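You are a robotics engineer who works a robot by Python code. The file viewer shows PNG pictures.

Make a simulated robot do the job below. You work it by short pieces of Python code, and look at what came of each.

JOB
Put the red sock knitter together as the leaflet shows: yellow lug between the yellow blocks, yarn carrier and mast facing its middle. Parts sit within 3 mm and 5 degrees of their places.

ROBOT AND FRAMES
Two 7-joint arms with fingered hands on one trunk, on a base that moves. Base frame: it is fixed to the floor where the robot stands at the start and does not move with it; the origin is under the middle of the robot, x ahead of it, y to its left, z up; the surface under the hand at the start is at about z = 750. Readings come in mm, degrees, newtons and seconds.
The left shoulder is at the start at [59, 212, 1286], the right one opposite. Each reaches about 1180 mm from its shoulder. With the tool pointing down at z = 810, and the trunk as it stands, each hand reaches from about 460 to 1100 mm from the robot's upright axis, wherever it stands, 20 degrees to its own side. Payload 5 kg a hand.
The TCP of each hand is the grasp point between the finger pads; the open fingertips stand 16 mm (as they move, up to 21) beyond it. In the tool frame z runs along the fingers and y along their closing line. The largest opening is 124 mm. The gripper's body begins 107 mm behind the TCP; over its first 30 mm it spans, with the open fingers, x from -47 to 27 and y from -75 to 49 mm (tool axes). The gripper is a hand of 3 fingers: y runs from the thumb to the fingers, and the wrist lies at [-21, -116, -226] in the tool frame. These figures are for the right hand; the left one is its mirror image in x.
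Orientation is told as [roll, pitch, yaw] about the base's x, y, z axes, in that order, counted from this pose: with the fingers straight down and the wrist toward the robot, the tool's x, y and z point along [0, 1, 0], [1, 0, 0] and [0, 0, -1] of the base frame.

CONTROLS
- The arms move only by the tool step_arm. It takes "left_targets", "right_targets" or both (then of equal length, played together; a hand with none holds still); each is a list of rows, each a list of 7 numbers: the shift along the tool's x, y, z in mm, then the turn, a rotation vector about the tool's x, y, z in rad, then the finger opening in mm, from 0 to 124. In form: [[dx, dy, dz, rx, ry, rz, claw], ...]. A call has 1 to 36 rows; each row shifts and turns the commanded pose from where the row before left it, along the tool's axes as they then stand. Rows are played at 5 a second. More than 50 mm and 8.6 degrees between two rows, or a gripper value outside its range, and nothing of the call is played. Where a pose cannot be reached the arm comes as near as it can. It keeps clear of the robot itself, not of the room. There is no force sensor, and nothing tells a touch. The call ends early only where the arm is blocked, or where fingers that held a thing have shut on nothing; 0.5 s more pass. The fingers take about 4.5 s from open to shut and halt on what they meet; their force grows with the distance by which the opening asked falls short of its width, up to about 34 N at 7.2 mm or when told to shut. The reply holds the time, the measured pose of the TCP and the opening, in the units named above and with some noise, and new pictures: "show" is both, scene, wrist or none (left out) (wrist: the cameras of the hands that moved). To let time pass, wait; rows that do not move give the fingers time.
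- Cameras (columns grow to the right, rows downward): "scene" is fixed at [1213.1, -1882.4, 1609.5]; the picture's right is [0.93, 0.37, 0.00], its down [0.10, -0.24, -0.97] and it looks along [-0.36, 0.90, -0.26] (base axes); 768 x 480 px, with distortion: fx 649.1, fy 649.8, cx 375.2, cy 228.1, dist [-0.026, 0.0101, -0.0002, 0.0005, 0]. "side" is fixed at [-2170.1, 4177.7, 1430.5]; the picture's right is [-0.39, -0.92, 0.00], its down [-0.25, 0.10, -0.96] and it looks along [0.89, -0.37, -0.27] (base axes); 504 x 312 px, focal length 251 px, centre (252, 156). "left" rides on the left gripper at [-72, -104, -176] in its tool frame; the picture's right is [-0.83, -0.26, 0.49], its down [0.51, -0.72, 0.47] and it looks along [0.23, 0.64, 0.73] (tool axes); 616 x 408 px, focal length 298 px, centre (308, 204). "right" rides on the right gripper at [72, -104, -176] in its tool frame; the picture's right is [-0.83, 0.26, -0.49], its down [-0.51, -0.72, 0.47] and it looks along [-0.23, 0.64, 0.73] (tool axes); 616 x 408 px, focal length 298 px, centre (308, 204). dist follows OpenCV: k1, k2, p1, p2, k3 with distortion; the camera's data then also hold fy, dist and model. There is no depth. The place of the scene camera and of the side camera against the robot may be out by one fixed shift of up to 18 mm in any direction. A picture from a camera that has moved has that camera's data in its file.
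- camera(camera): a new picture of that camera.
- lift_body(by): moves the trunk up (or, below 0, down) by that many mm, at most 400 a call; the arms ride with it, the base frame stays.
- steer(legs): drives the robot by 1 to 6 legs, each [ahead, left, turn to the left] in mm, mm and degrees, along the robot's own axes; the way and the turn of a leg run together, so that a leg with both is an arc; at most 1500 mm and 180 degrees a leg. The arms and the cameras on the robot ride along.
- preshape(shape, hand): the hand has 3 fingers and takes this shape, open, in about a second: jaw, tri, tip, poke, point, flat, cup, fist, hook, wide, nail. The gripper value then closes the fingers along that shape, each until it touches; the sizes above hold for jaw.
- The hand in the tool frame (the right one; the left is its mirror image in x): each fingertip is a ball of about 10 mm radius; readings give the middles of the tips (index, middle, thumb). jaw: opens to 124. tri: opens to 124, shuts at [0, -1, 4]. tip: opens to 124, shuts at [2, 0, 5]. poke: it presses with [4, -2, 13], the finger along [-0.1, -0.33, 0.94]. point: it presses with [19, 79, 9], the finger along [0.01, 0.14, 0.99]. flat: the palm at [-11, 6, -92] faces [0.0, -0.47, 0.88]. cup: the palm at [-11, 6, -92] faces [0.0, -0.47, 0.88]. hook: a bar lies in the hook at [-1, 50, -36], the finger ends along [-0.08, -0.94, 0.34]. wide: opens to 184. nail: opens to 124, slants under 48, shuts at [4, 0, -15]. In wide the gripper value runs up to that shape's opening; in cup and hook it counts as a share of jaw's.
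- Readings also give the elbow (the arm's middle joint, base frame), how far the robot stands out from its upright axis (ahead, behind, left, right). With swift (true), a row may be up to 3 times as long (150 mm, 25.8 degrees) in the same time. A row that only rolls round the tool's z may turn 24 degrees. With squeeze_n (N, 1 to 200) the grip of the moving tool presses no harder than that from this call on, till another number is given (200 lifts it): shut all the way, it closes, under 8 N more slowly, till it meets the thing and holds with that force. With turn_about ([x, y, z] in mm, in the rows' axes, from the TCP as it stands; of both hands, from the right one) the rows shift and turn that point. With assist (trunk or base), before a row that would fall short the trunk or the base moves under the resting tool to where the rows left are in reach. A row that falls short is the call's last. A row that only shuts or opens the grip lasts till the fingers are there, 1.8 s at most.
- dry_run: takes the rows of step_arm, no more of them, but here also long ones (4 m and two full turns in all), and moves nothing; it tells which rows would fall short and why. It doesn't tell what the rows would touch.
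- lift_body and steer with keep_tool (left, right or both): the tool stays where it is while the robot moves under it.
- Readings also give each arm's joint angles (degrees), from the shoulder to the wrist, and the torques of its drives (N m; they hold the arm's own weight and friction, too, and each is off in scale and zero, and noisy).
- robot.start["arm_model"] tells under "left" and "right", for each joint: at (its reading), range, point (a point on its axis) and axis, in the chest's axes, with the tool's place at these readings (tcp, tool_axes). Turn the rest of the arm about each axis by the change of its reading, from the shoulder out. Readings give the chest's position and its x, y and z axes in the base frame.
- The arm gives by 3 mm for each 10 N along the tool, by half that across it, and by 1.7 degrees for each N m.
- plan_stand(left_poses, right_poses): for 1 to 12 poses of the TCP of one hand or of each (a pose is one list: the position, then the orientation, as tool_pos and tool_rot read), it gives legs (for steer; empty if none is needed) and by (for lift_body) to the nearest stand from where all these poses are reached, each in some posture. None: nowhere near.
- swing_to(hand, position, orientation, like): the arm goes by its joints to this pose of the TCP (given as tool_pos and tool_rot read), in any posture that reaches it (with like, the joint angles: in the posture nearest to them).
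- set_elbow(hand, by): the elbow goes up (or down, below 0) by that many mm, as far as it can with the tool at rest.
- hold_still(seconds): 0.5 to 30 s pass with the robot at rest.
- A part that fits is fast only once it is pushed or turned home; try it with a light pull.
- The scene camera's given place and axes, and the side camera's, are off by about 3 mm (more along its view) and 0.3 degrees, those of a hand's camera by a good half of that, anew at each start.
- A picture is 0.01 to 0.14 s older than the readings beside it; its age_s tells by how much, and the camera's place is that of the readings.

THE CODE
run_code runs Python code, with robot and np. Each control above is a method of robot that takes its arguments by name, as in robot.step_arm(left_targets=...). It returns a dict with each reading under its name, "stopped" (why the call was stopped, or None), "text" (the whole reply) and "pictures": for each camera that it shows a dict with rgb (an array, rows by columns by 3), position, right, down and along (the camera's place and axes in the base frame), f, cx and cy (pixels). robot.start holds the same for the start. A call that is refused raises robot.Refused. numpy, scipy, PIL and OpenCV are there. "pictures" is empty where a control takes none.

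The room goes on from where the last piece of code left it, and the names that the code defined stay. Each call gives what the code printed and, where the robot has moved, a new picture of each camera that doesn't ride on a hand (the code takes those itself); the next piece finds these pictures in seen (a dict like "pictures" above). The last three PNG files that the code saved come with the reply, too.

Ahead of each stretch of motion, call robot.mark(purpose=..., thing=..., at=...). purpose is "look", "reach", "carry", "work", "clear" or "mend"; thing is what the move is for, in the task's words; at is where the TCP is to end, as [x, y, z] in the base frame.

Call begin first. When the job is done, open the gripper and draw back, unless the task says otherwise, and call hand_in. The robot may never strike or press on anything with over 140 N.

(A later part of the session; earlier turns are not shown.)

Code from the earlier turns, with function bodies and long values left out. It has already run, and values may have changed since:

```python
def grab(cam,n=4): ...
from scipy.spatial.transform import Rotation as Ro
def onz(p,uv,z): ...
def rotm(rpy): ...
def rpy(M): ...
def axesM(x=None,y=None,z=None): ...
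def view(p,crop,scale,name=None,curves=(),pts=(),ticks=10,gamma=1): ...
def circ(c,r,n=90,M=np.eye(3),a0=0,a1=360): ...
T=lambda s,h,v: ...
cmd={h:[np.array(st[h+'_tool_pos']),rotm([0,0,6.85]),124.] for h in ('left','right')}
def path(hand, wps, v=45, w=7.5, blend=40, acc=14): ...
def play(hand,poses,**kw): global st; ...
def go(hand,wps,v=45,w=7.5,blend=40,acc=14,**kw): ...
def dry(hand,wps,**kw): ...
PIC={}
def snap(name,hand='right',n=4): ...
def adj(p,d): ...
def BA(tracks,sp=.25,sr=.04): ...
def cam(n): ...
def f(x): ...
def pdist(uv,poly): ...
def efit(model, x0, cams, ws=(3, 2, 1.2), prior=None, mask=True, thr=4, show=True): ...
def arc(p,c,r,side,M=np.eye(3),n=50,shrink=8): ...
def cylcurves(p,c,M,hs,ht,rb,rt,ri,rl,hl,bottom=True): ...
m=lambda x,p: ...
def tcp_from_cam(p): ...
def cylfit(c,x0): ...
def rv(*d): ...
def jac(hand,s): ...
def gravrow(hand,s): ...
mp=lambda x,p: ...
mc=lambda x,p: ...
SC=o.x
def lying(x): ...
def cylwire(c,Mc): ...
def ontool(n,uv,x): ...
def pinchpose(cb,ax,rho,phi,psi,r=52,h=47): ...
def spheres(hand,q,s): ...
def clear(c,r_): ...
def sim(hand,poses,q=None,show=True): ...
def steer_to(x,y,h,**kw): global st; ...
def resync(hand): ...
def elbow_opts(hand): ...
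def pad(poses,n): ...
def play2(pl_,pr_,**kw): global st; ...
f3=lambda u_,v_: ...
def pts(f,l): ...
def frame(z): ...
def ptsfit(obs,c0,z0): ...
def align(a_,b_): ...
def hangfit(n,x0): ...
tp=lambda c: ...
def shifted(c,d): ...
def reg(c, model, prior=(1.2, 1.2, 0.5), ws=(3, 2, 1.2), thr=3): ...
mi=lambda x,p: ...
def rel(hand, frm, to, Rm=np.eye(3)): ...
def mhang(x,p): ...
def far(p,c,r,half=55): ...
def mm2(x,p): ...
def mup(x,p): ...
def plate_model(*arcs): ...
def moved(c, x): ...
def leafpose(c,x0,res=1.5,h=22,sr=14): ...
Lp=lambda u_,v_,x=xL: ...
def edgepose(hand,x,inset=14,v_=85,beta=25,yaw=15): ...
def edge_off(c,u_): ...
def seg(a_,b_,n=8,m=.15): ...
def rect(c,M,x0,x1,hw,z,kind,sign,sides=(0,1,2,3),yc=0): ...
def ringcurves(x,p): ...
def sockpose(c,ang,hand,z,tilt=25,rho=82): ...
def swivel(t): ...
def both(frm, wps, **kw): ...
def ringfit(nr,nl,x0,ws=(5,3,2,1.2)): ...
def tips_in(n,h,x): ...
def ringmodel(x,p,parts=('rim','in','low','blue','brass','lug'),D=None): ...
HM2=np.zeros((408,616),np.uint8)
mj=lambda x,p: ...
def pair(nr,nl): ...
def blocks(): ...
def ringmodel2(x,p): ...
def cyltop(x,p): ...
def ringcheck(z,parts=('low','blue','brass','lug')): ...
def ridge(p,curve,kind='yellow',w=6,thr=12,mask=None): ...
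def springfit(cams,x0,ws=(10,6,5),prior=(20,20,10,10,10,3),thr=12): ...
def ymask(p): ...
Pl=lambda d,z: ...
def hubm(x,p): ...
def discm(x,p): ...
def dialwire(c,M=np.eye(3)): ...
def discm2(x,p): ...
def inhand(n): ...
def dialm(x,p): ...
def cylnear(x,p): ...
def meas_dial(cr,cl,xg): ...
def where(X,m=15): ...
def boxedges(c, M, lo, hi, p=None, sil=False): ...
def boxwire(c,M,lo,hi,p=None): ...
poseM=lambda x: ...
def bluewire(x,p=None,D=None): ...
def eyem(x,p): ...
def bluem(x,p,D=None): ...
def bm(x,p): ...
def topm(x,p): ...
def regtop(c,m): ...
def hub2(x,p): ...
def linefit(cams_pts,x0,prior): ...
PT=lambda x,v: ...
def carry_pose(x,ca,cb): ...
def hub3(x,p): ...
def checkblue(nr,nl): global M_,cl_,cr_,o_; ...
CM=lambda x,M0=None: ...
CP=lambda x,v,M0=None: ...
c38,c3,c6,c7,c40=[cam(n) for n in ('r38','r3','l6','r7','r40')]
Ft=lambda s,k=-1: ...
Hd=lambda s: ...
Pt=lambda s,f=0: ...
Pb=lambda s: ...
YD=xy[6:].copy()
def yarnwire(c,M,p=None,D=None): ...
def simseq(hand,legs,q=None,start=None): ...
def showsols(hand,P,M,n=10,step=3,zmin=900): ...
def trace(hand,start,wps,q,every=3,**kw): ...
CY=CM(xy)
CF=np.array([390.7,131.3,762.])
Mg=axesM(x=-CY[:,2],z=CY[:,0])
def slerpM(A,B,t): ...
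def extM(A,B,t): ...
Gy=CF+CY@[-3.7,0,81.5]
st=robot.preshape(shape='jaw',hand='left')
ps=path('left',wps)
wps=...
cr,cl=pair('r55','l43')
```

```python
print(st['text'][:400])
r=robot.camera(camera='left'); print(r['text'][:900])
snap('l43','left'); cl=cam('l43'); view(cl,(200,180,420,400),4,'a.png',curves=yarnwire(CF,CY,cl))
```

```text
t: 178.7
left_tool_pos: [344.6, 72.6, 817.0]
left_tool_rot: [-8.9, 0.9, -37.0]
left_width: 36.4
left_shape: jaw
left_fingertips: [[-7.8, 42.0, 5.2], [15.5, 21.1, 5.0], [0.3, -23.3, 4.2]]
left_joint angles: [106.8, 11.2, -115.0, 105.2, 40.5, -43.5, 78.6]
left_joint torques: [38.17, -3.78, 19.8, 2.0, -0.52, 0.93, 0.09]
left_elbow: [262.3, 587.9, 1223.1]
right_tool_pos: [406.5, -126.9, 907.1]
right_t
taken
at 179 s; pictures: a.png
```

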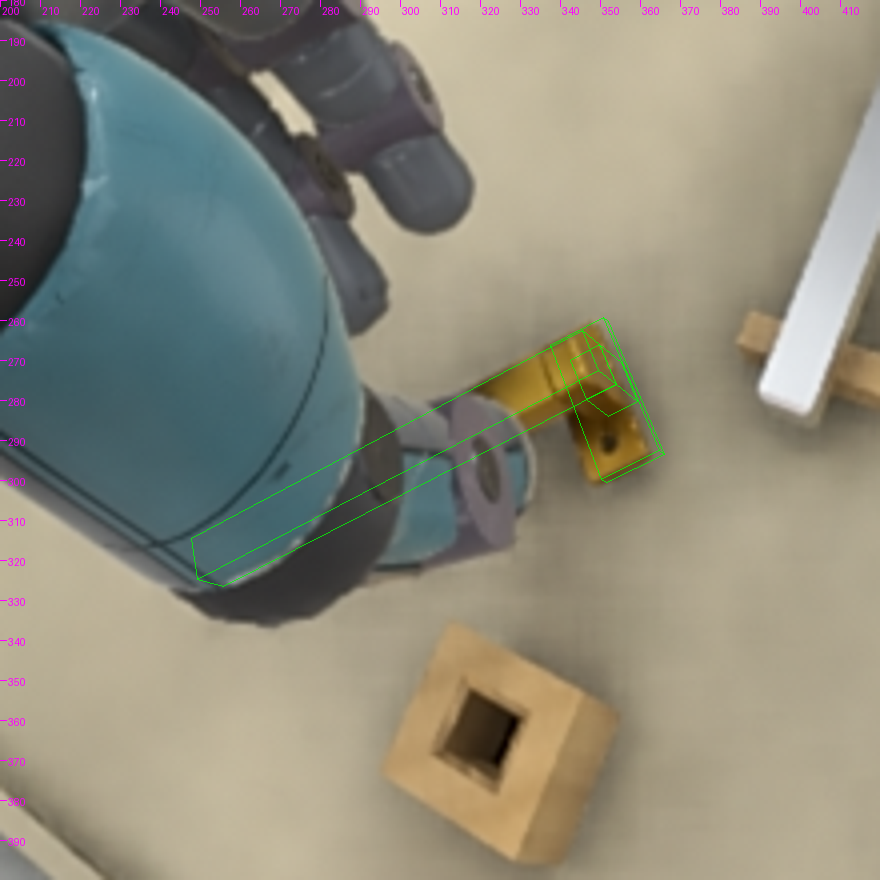

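```python
Gc=Gy+Mg@[0.5,2.4,0.8]
go('left',[(Gc,Mg,19)],v=12,acc=5)
cr,cl=pair('r56','l44')
q,M=tcp_from_cam(PIC['l44']); print('shaft at grip in tool',M.T@(CF+CY@[0,0,81.5]-q))
view(cl,(200,180,420,400),5,'a.png',curves=yarnwire(CF,CY,cl))
view(cr,(170,70,330,210),7,'b.png',curves=yarnwire(CF,CY,cr),pts=T(st,'left',st['left_fingertips']))
```

```text
left t 180.6 stopped None pos [343.2  66.2 777.2] err [-1.58  0.01  0.11] rot [-8.9, 0.8, -37.1] roterr [-0.17  0.1  -0.02] w 20.3
   tips [[-7.9, 19.7, 4.5], [14.5, 19.3, 5.4], [-0.2, -21.0, 3.0]] q [103.1, 10.1, -116.0, 102.3, 36.9, -42.5, 79.3] elbow [261.9, 578.6, 1188.5] tau [38.72, -3.34, 19.97, 3.06, -0.65, 0.76, 0.21]
shaft at grip in tool [ 0.5  -1.38  3.72]
at 181 s; pictures: scene, side, a.png, b.png
```

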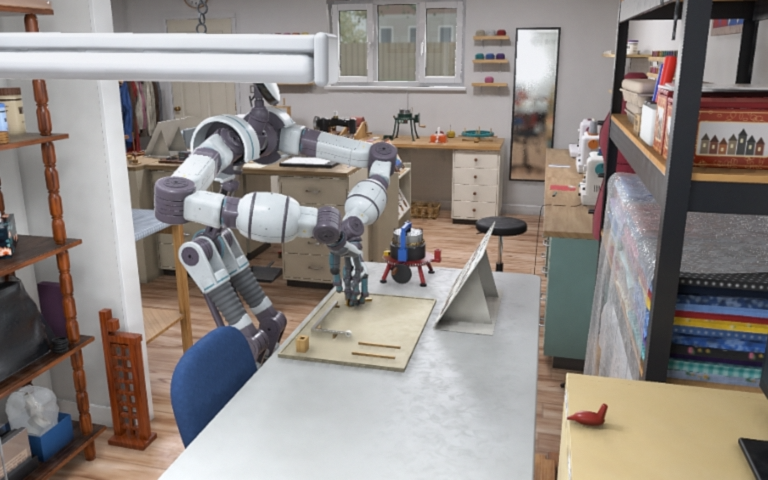

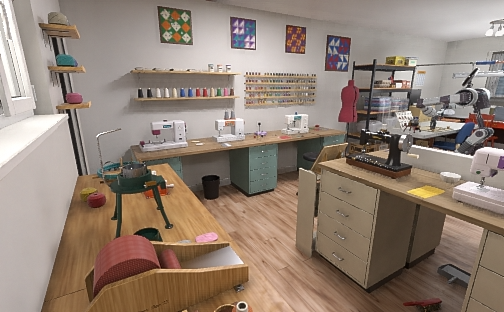

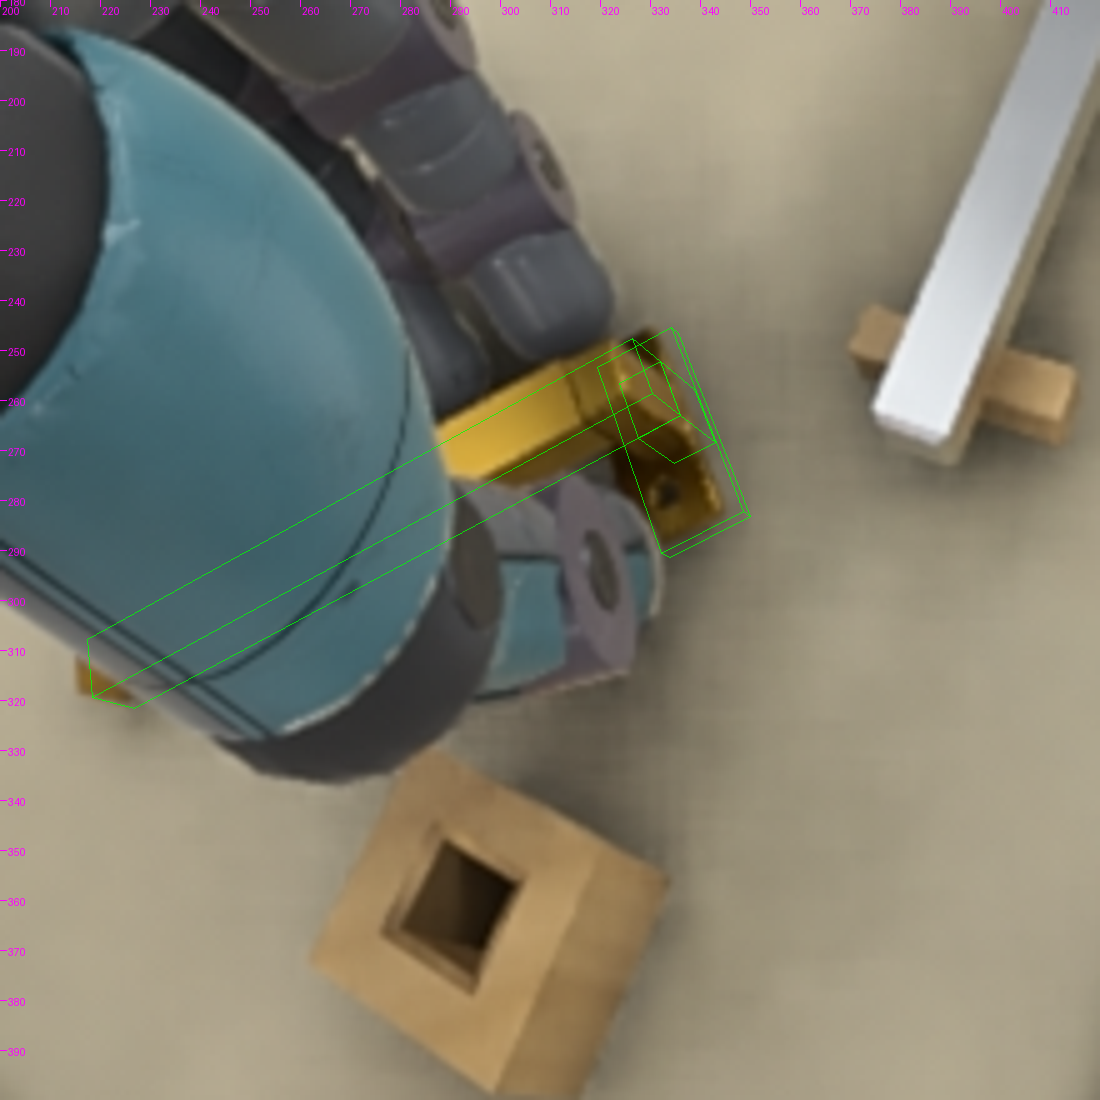

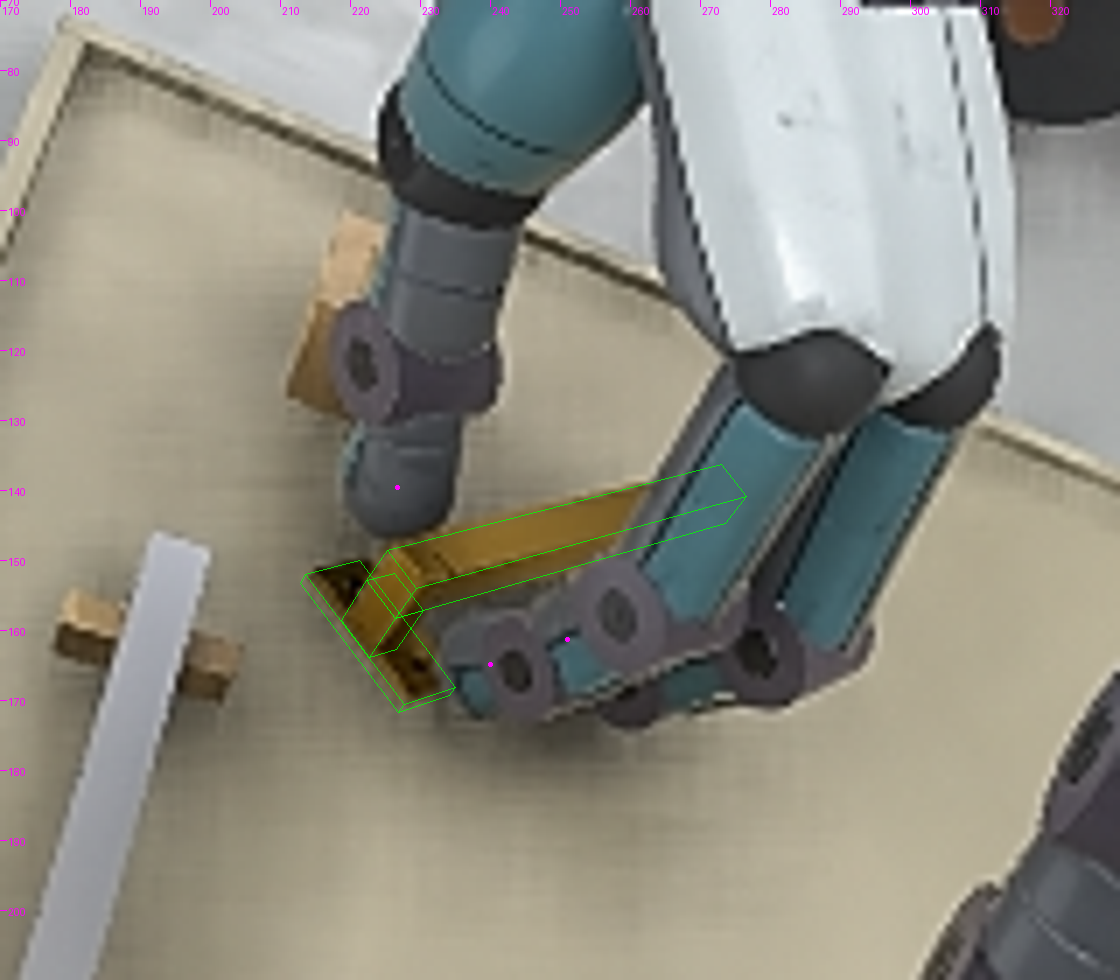

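```python
Gc2=Gc+Mg@[0,0,-1.2]
play('left',[(Gc2,Mg,16),(Gc2,Mg,0)],squeeze_n=20)
pair('r57','l45')
robot.mark(purpose='carry',thing='yarn carrier',at=[413,520,940])
go('left',[(Gc2+[0,0,35],)],v=12,acc=5)
cr,cl=pair('r58','l46')
view(cam('l45'),(200,220,370,350),6,'c.png')
view(cl,(200,220,370,350),6,'a.png')
view(cr,(190,70,330,190),8,'b.png',pts=T(st,'left',st['left_fingertips']))
```

```text
left t 182.3 stopped None pos [343.9  67.3 779.2] err [-1.    0.97  0.93] rot [-8.9, 0.8, -37.1] roterr [-0.17  0.1  -0.02] w 5.0
   tips [[-7.3, 10.5, 3.9], [15.5, 11.0, 4.9], [0.0, -14.7, 2.7]] q [103.2, 10.2, -115.9, 102.3, 37.1, -42.5, 79.2] elbow [258.5, 578.9, 1192.0] tau [38.83, -4.17, 19.66, 2.45, -0.52, 0.9, 0.11]
left t 183.7 stopped None pos [343.2  65.6 814.2] err [-1.7  -0.73  0.93] rot [-8.9, 0.9, -37.0] roterr [-0.11  0.18  0.08] w 5.1
   tips [[-7.3, 10.5, 3.9], [14.8, 10.0, 5.5], [0.0, -14.7, 2.7]] q [106.2, 10.6, -114.8, 104.8, 40.2, -43.8, 78.8] elbow [260.8, 581.9, 1216.1] tau [40.07, -3.16, 20.61, 2.26, -0.57, 0.79, 0.12]
at 184 s; pictures: scene, side, c.png, a.png, b.png
```

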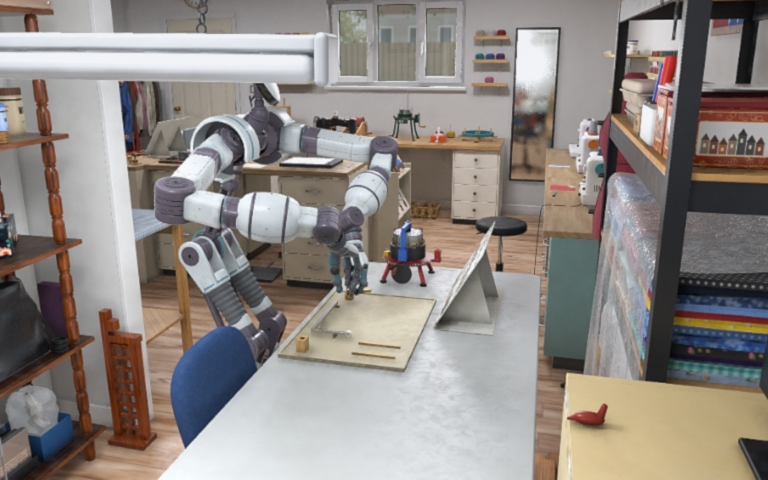

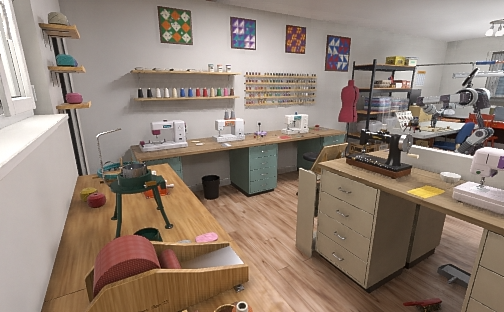

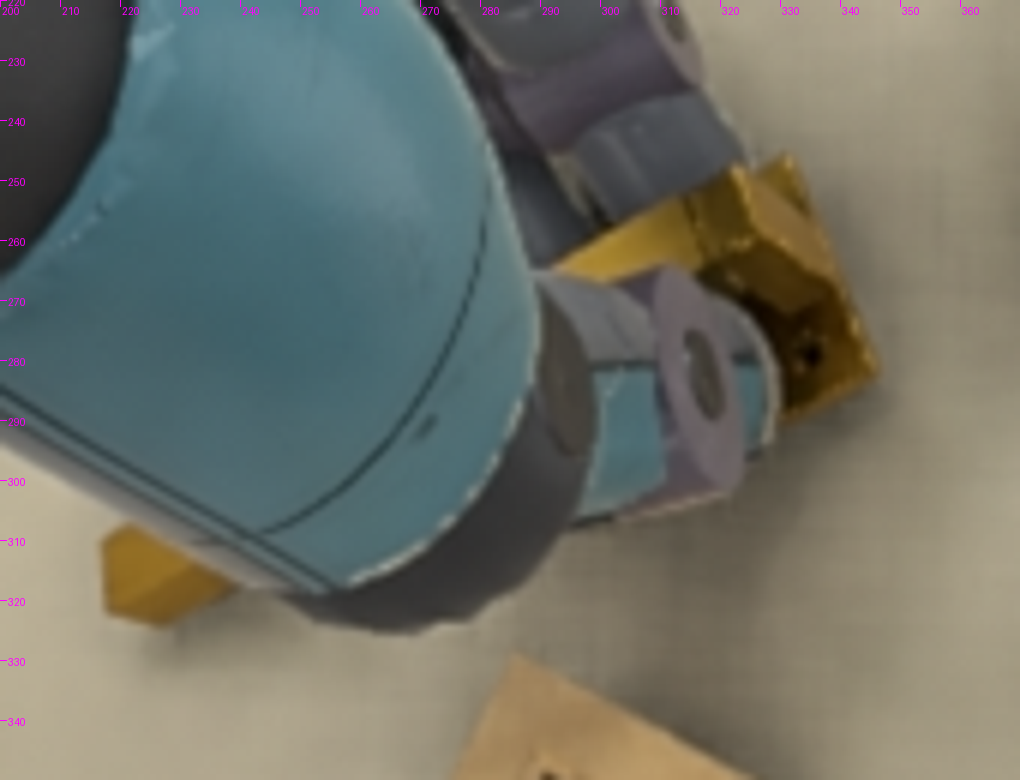

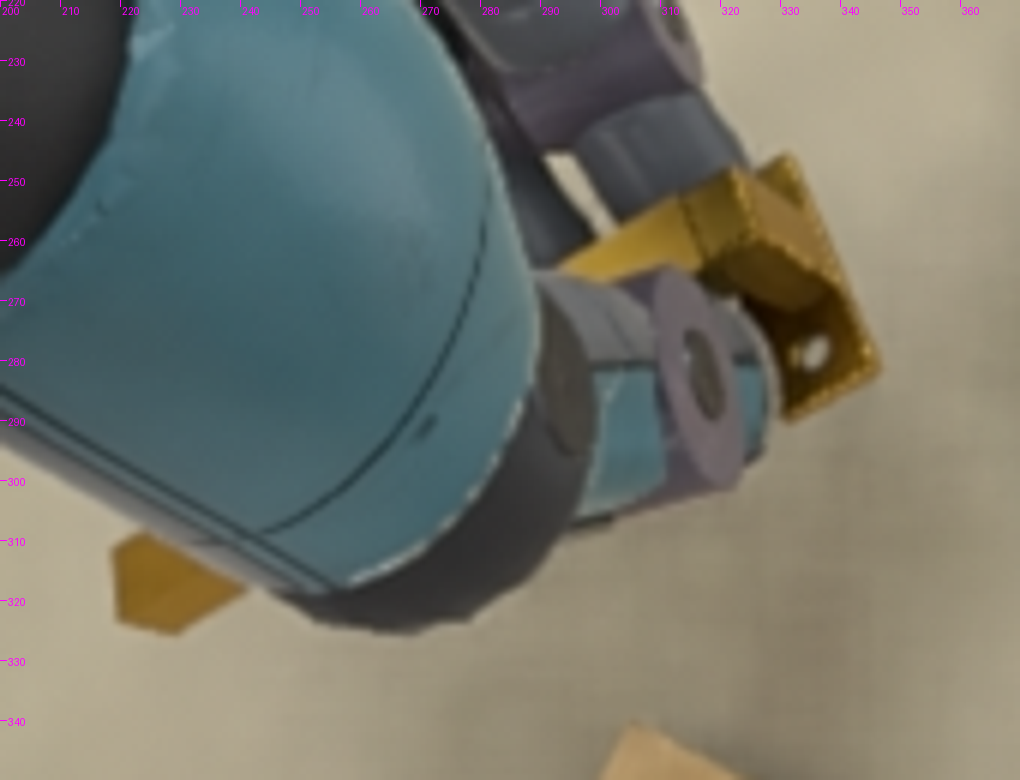

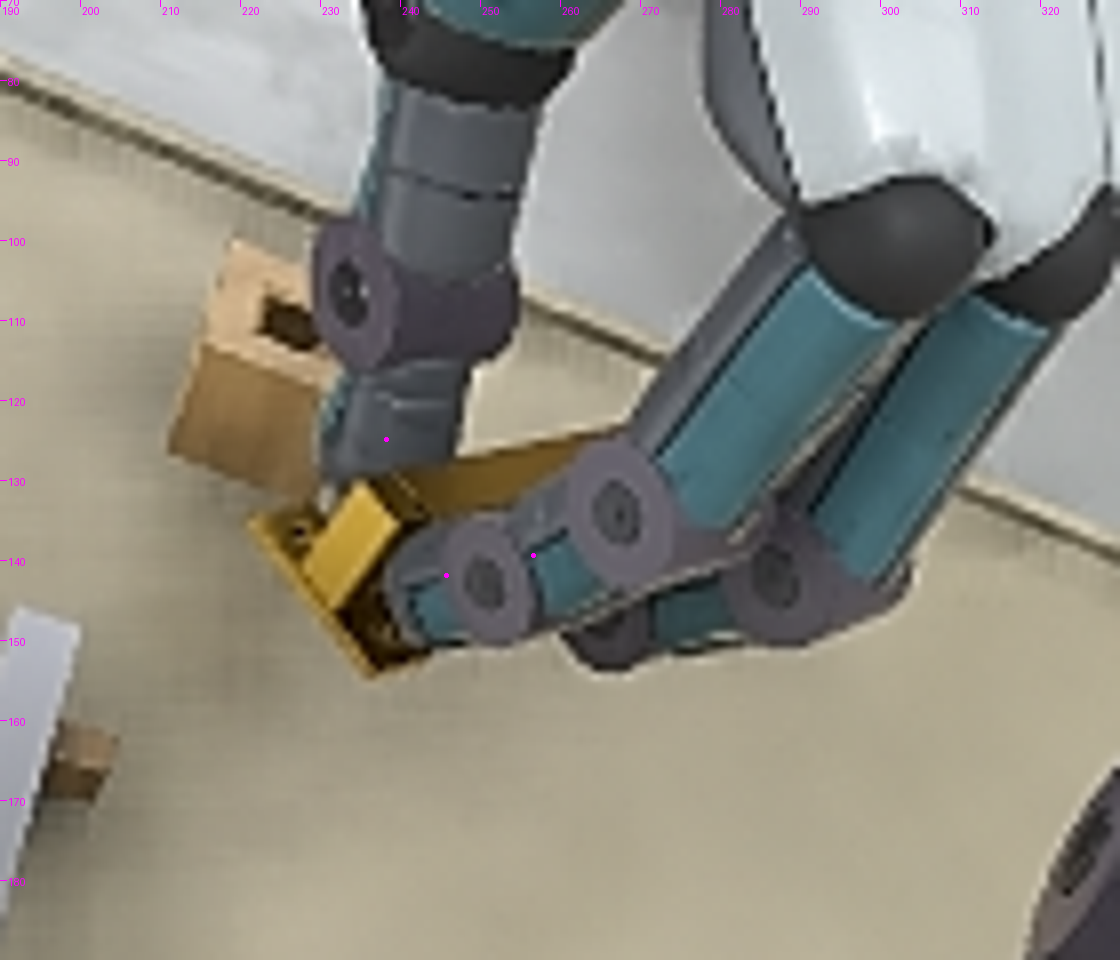

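```python
YD[0]=4.7; w_,L_,n_,hy_,zl_,zt_,th_=YD
q,M=tcp_from_cam(PIC['l46']); M0_=M@axesM(x=[0,0,1],y=[0,1,0])
def YP(v,sh=False,M0=None): return lambda x: CP(x,v,M0_)+(x[6:9] if sh else 0)
obs=[(cl,YP([-w_,w_,0]),(218.7,311.3)),(cl,YP([-w_,-w_,0]),(219.5,323.7)),(cl,YP([w_,-w_,0]),(229.2,326)),(cl,YP([-w_,w_,L_]),(323,247.8)),(cl,YP([-w_,-w_,L_]),(326,258.7)),(cl,YP([n_,hy_,L_]),(331,245.3)),(cl,YP([n_+th_,-hy_,L_]),(347.3,282.3)),(cl,YP([n_+th_,-hy_,zl_]),(331.7,290.7)),
(cr,YP([-w_,-w_,L_],1),(235,130)),(cr,YP([-w_,w_,L_],1),(240.3,135.9)),(cr,YP([n_+th_,-hy_,L_],1),(221,135.4)),(cr,YP([n_+th_,hy_,L_],1),(236.5,155.3)),(cr,YP([[-w_,-w_,0],[-w_,-w_,L_]],1),[(247.5,127.5),(267.5,123)])]
xh_=linefit(obs,np.r_[q+M@[84,-1.5,4],0,0,0,0,0,0],np.array([5,5,5,4,4,4,1,1,1]))
fin=M.T@(xh_[:3]-q); Myin=M.T@CM(xh_,M0_); print('foot in tool',fin,'grip pt',fin+Myin@[0,0,84],'rot',np.degrees(Ro.from_matrix(Myin@axesM(x=[0,0,1],y=[0,1,0]).T).as_rotvec()))
view(cl,(200,220,370,350),6,'a.png',curves=yarnwire(xh_[:3],CM(xh_,M0_),cl))
MYF=rv(0,0,-83.8); My2=MYF@Myin.T; Py=np.array([413.0,515.3,890.3+14])-My2@fin; print(Py,rpy(My2))
wps=[(cmd['left'][0]+[0,8,30],),((335,220,965),extM(Mg,My2,.5)),((335,440,1090),extM(Mg,My2,.9)),(Py+[-14,22,70],My2),(Py+[0,4,20],),(Py,)]
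ps=path('left',wps,v=40,acc=10); sim('left',ps); trace('left',cmd['left'],wps,st['left_joint angles'],every=4,v=40,acc=10); dry('left',wps,v=40,acc=10)
for p,Mx,c in ps: f=p+Mx@fin; cc=clear(f,5); print(f.round(),min(cc,key=cc.get),round(min(cc.values())))
```

```text
[390.51 133.2  792.58  -1.68   2.     1.51  -1.08   0.71   0.64] +- [0.31 0.16 0.46 0.42 0.46 0.2  0.41 0.82 0.82] rms 0.7983014672482713
foot in tool [84.37 -2.92  7.26] grip pt [ 0.48 -0.65  3.5 ] rot [ 0.35 -2.57 -1.54]
[413.23 518.82 988.95] [-87.43  -1.55   6.52]
q [ 81.41  68.41 -90.66 104.17  40.9   27.53 113.34] margin 40 elbow [ -73.94  918.58 1176.5 ] wrist [272.77 730.51 974.61]
   {('tips', 'block'): (31, 0), ('knuck', 'post'): (38, 9), ('tips', 'cyl'): (23, 20)}
0 [ 107.   11. -115.  106.   41.  -44.   79.] [ 263.  585. 1224.] 0.0
4 [ 104.   30. -107.  117.   35.  -35.   87.] [ 199.  726. 1209.] 0.0
8 [ 93.  52. -95. 125.  30. -18.  99.] [  60.  856. 1171.] 0.0
12 [ 87.  70. -87. 126.  36.   2. 108.] [ -76.  924. 1201.] 0.0
16 [ 88.  75. -91. 113.  37.  22. 120.] [-111.  935. 1219.] 0.0
20 [ 81.  68. -91. 104.  41.  28. 113.] [ -74.  919. 1176.] 0.0
rows 21 min margin 18 max step 7
21 every row is in reach
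left fingertips at the last pose, as now bent (base frame): [[424.0, 516.0, 997.0], [423.0, 516.0, 974.0], [399.0, 515.0, 988.0]]
[392. 136. 803.] table 48
[391. 143. 819.] table 64
[388. 160. 832.] block 75
[382. 183. 843.] block 88
[375. 205. 856.] table 101
[369. 226. 868.] plate 107
[363. 246. 881.] plate 93
[357. 265. 896.] camring 82
[353. 292. 911.] camring 62
[350. 321. 927.] camring 49
[347. 350. 943.] cyl 49
[344. 378. 960.] cyl 33
[341. 406. 978.] cyl 32
[339. 434. 996.] cyl 46
[ 347.  462. 1001.] cyl 48
[367. 491. 990.] cyl 38
[387. 520. 980.] cyl 38
[403. 532. 960.] cyl 35
[410. 523. 933.] cyl 23
[413. 517. 914.] cyl 18
[413. 515. 904.] camring 8
at 184 s; pictures: scene, side, a.png
```

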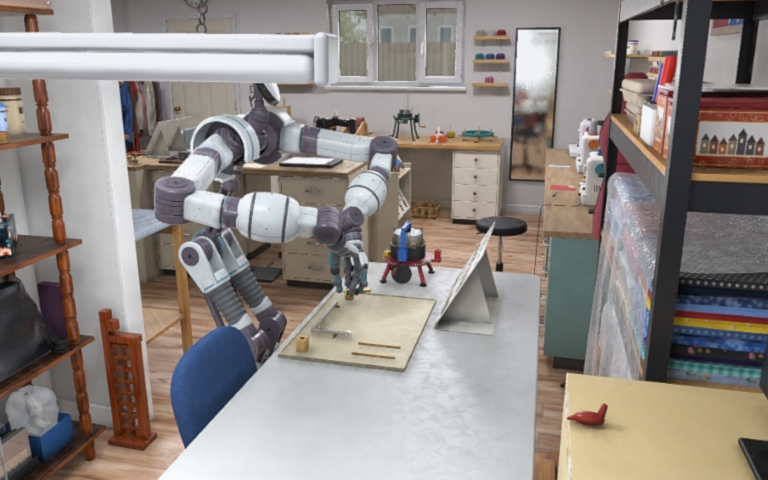

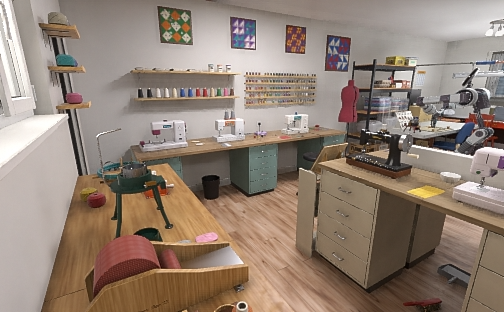

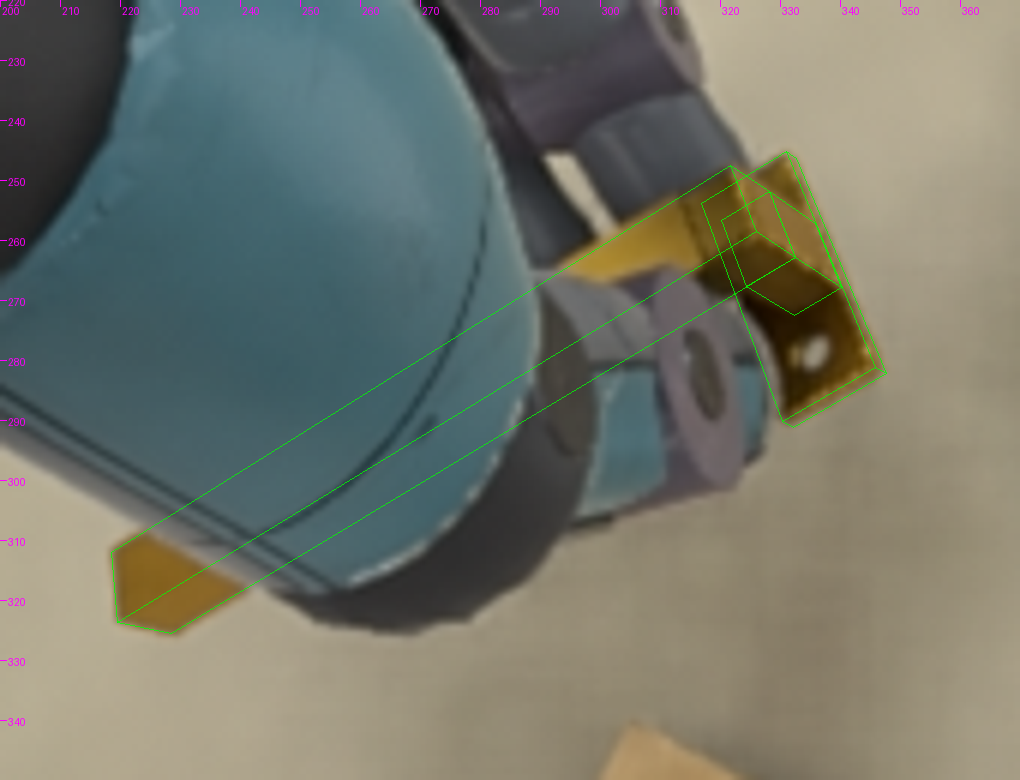

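```python
My2=rotm([-88,-1.3,6.4])
wps=[(cmd['left'][0]+[0,8,30],),((328,220,968),extM(Mg,My2,.5)),((328,445,1092),extM(Mg,My2,.9)),(Py+[-14,24,70],My2),(Py+[0,4,20],),(Py,)]
go('left',wps,v=40,acc=10)
snap('l47','left',n=8); cl=cam('l47')
view(cl,(160,200,420,408),4.5,'a.png')
sc2=adj(grab('scene',12),SC); view(sc2,(365,185,450,270),11,'c.png')
view(cl,(190,295,270,365),14,'b.png',gamma=.8,ticks=5)
```

```text
left t 188.4 stopped None pos [413.2 519.1 989.2] err [-0.03  0.28  0.25] rot [-88.0, -1.3, 6.4] roterr [0. 0. 0.] w 5.1
   tips [[-7.3, 10.5, 3.9], [14.8, 10.0, 5.5], [0.0, -14.7, 2.7]] q [81.4, 68.4, -90.9, 104.0, 40.9, 28.0, 113.8] elbow [-73.5, 917.5, 1176.8] tau [27.25, 11.68, 19.79, 4.74, 0.49, 2.05, -0.05]
at 188 s; pictures: scene, side, a.png, c.png, b.png
```

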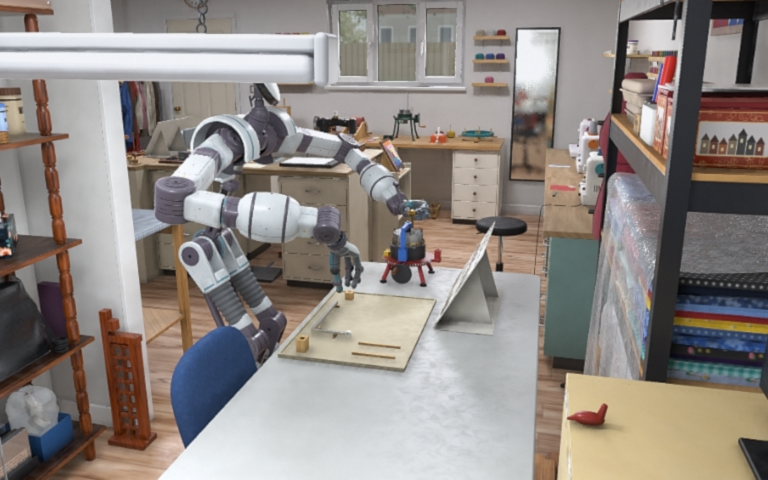

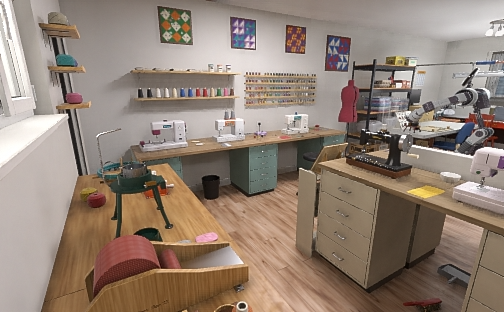

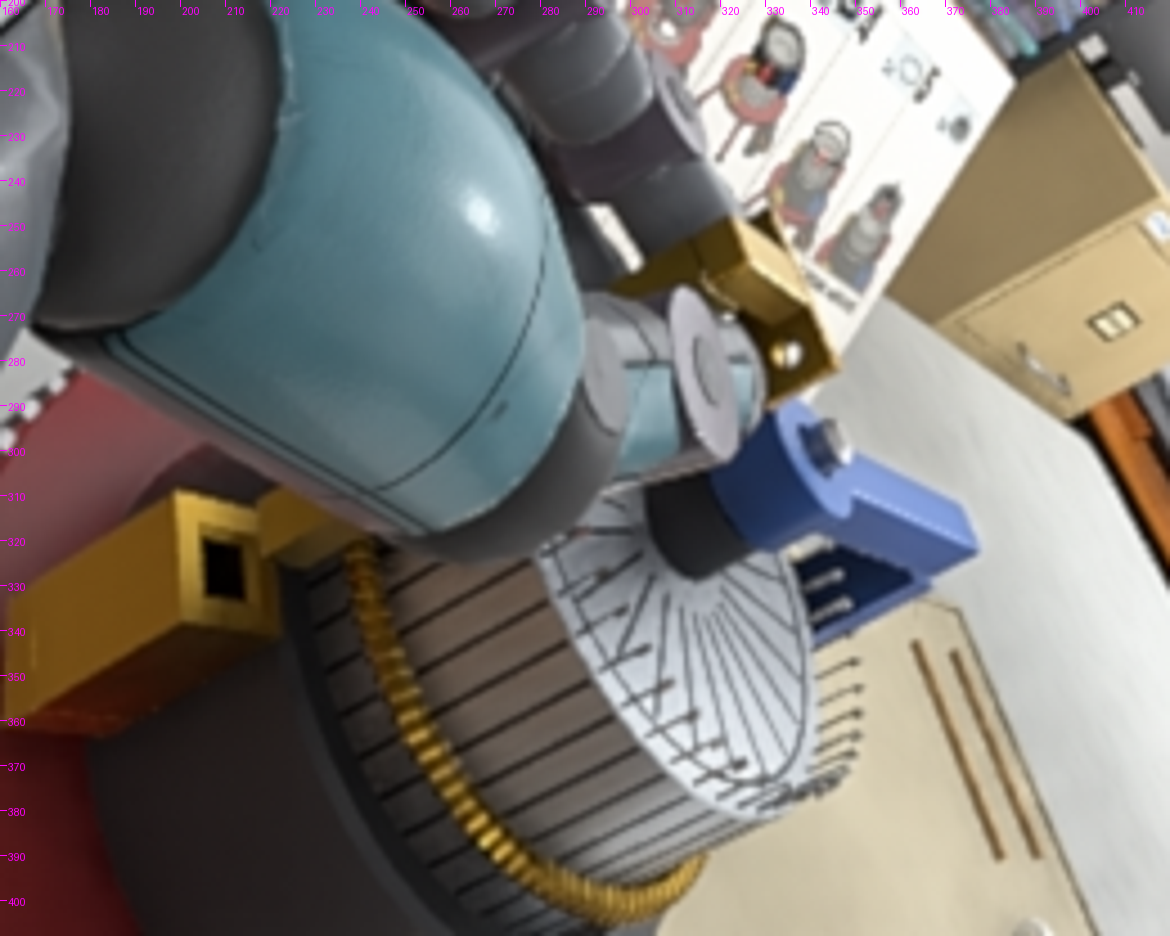

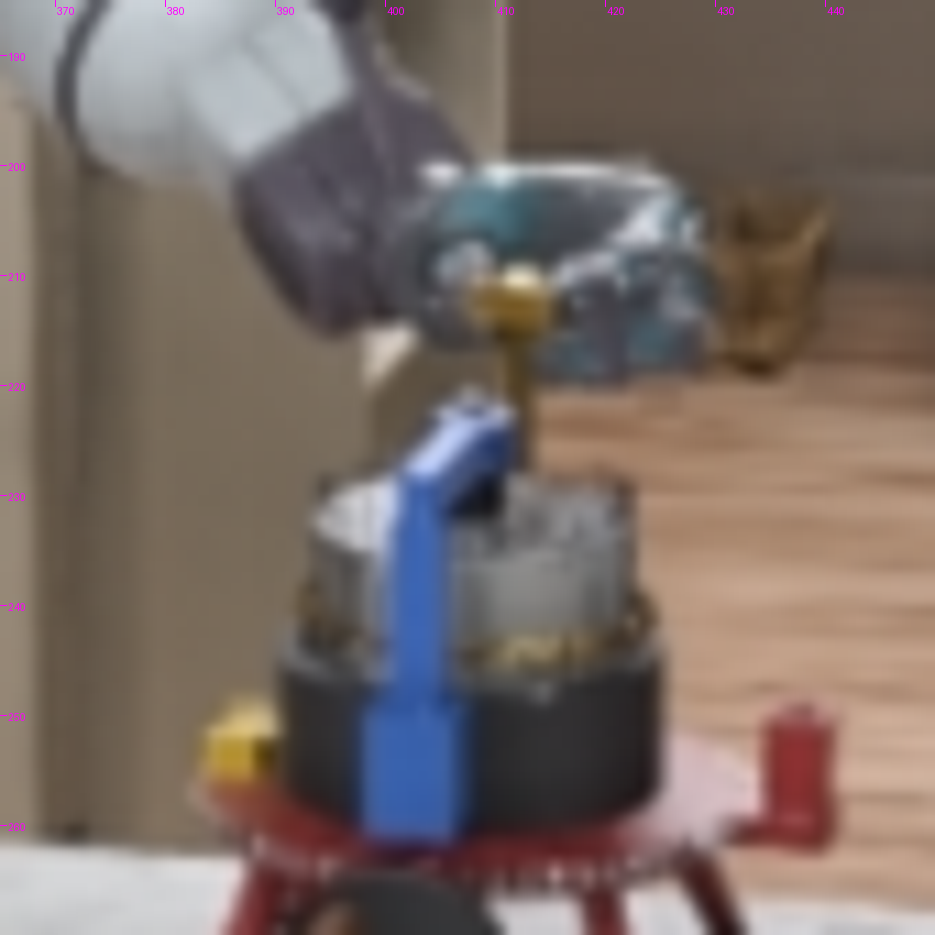

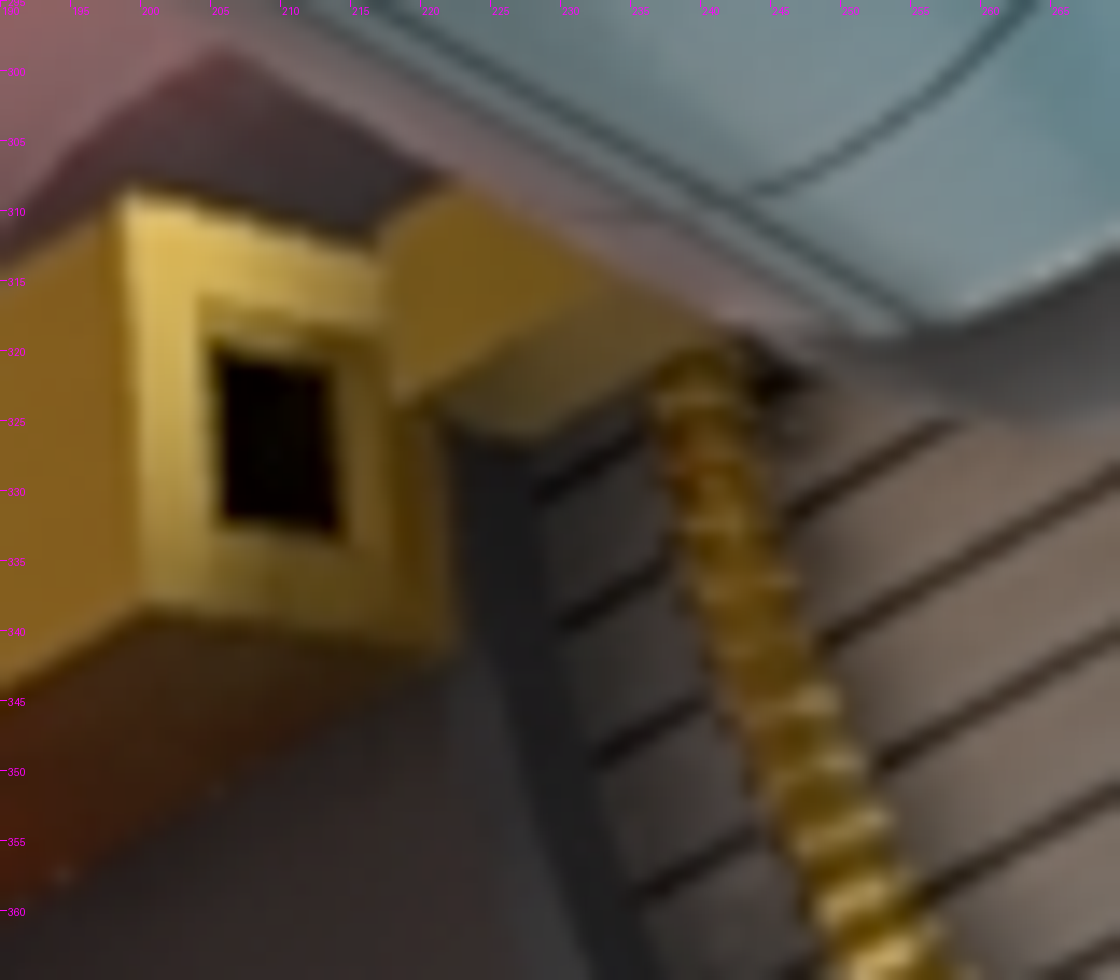

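```python
def fityarn(nl,pts,gp=np.array([0.48,-0.9,3.5])):
    global M0_
    c=cam(nl); q,M=tcp_from_cam(PIC[nl]); M0_=M@Myin
    V=[[-w_,w_,0],[-w_,-w_,0],[w_,-w_,0],[-w_,w_,L_],[-w_,-w_,L_],[n_,hy_,L_],[n_+th_,-hy_,L_]]
    obs=[(c,YP(np.array(v)-[0,0,84]),uv) for v,uv in zip(V,pts) if uv is not None]
    x=linefit(obs,np.r_[q+M@gp,0,0,0],np.array([.5,.5,.5,1.5,.7,.7])); Mc=CM(x,M0_); f=x[:3]-84*Mc[:,2]
    print('foot',f,'in tool',M.T@(f-q),'axis',Mc[:,2]*57.3,'yaw',np.degrees(np.arctan2(Mc[1,0],Mc[0,0]))); return f,Mc
f47,M47=fityarn('l47',[(217,311.3),(218.4,324.1),(227.9,326.6),(323.3,247.8),(326.2,258.9),(330.8,245.7),(347,282.6)])
So=[onz(cl,uv,890.3) for uv in [(198.4,308.4),(200.4,338.4),(222.5,342.1)]]; print(So,(So[0]+So[2])/2)
H=[onz(cl,uv,890.3) for uv in [(204.1,316.2),(205.7,332.3),(218,334.1),(217,318.9)]]; print(H,np.mean(H,0))
# brass socket from the earlier, steeper views
def brassm(x,p): return rect(np.array(x[:3]),rv(0,0,x[3]),-11.6,11.6,11.6,0,'yellow',-1,(1,2,0))
for n in ('r42','r43','r44','r49','r50','r52'):
    c=cam(n); c['mask']=HM2; efit(brassm,[413.2,515.5,890.3,96.2],[c],ws=(3,1.5),prior=np.array([3,3,.1,2]))
m=HM2[:,::-1].copy(); m[280:345,300:380]=1
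xt2=efit(topm,[422.3,435.2,936.1],[dict(cl,mask=m)],ws=(3,1.5,1.2),thr=3,prior=np.array([2,2,.5]))
print('pin',onz(cl,(346.8,298.3),980))
view(cl,(160,200,420,408),4.5,'a.png',curves=yarnwire(f47,M47,cl)+[circ(xt2,56.8)]+boxwire(np.r_[((So[0]+So[2])/2)[:2],840],rv(0,0,6.2),[-11.6,-11.6,0],[11.6,11.6,50.3],cl))
```

```text
[412.38 516.22 988.97   0.82   0.31   0.07] +- [0.28 0.36 0.19 0.27 0.21 0.47] rms 0.8475999850154221
foot [411.71 516.48 904.98] in tool [84.45 -3.45  5.92] axis [ 0.46 -0.17 57.3 ] yaw -83.90334213438959
[array([424.67, 527.52, 890.3 ]), array([401.03, 524.34, 890.3 ]), array([403.37, 501.7 , 890.3 ])] [414.02 514.61 890.3 ]
[array([419.81, 521.45, 890.3 ]), array([407.02, 519.37, 890.3 ]), array([408.78, 506.54, 890.3 ]), array([421.58, 507.57, 890.3 ])] [414.3  513.73 890.3 ]
fit [412.46 514.37 890.29  96.38] +- [0.12 0.12 0.1  0.76]
    [(8, 0.0, 0.03), (8, 0.14, 0.14), (8, 0.36, 0.36)]
fit [414.06 515.68 890.29  96.51] +- [0.11 0.12 0.1  0.73]
    [(8, -0.01, 0.02), (8, 0.17, 0.17), (8, 0.17, 0.17)]
fit [414.16 514.74 890.29  95.95] +- [0.12 0.12 0.1  0.76]
    [(8, -0.0, 0.02), (8, 0.25, 0.25), (8, 0.27, 0.27)]
fit [413.33 514.06 890.29  95.8 ] +- [0.1  0.1  0.1  0.71]
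    [(8, 0.0, 0.01), (8, 0.18, 0.18), (8, 0.21, 0.21)]
fit [414.06 515.6  890.29  95.99] +- [0.09 0.09 0.1  0.62]
    [(8, -0.03, 0.04), (8, 0.11, 0.11), (8, 0.19, 0.19)]
fit [414.72 514.5  890.29  96.24] +- [0.08 0.09 0.1  0.58]
    [(8, 0.01, 0.06), (8, 0.13, 0.13), (8, 0.19, 0.19)]
fit [423.98 434.51 935.75] +- [0.24 0.74 0.38]
    [(31, 0.07, 0.36)]
pin [419.98 436.85 980.  ]
at 188 s; pictures: a.png
```

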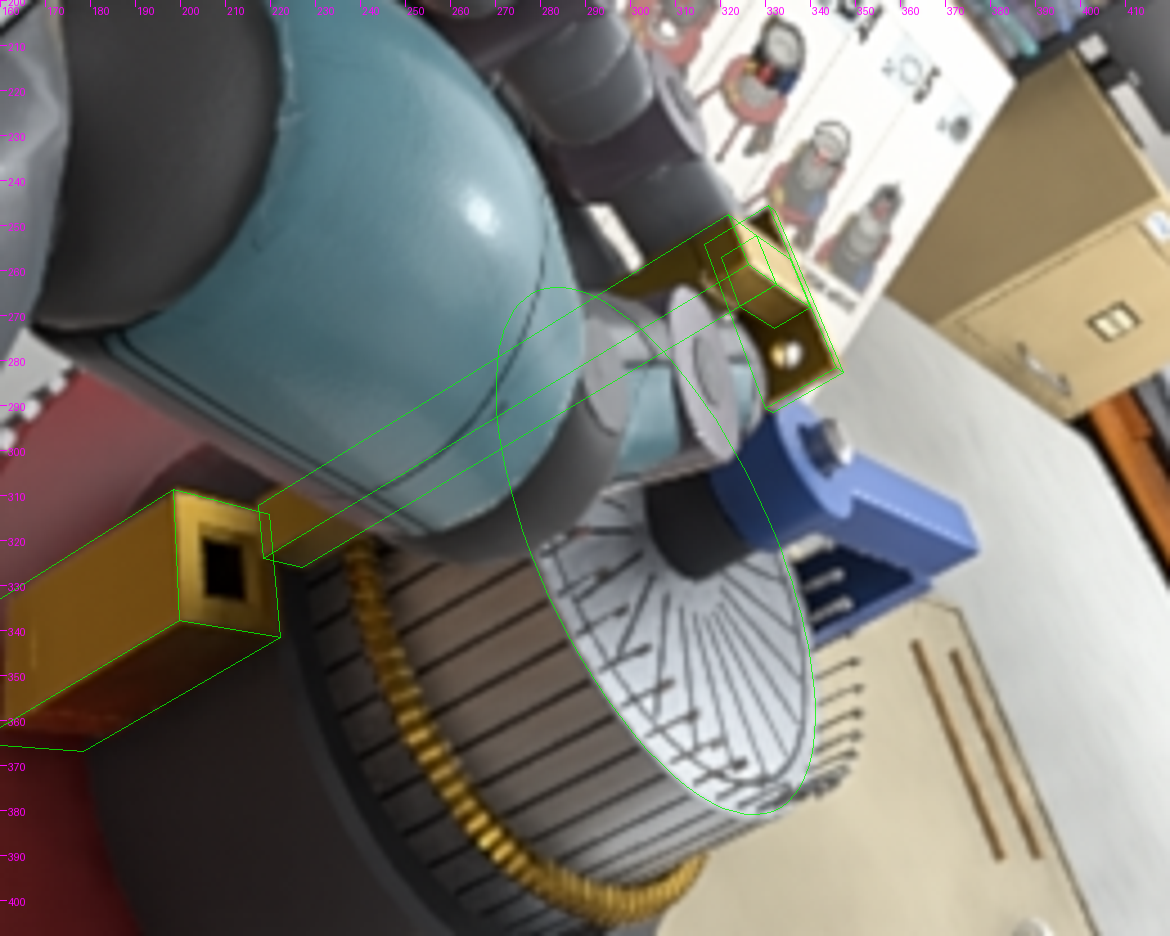

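```python
P1,M1=rel('left',f47,[413.8,514.7,894],rv(-.15,-.4,0))
go('left',[(P1,M1)],v=5,acc=3)
snap('l48','left',n=8); cl=cam('l48')
view(cl,(190,295,270,365),14,'b.png',gamma=.8,ticks=5)
q,M=tcp_from_cam(PIC['l48']); fin=np.array([84.45,-3.45,5.92]); print(q+M@fin)
```

```text
left t 189.5 stopped None pos [412.9 517.9 977.7] err [-1.83  0.64 -0.28] rot [-88.4, -1.4, 6.4] roterr [-0.24  0.26 -0.01] w 5.1
   tips [[-7.3, 10.5, 3.9], [14.8, 10.0, 5.5], [0.0, -14.7, 2.7]] q [80.1, 67.4, -90.5, 102.9, 41.4, 29.0, 112.6] elbow [-68.2, 917.4, 1169.7] tau [27.32, 12.1, 20.39, 4.5, 0.55, 2.06, -0.07]
[411.65 513.78 893.07]
at 190 s; pictures: scene, side, b.png
```

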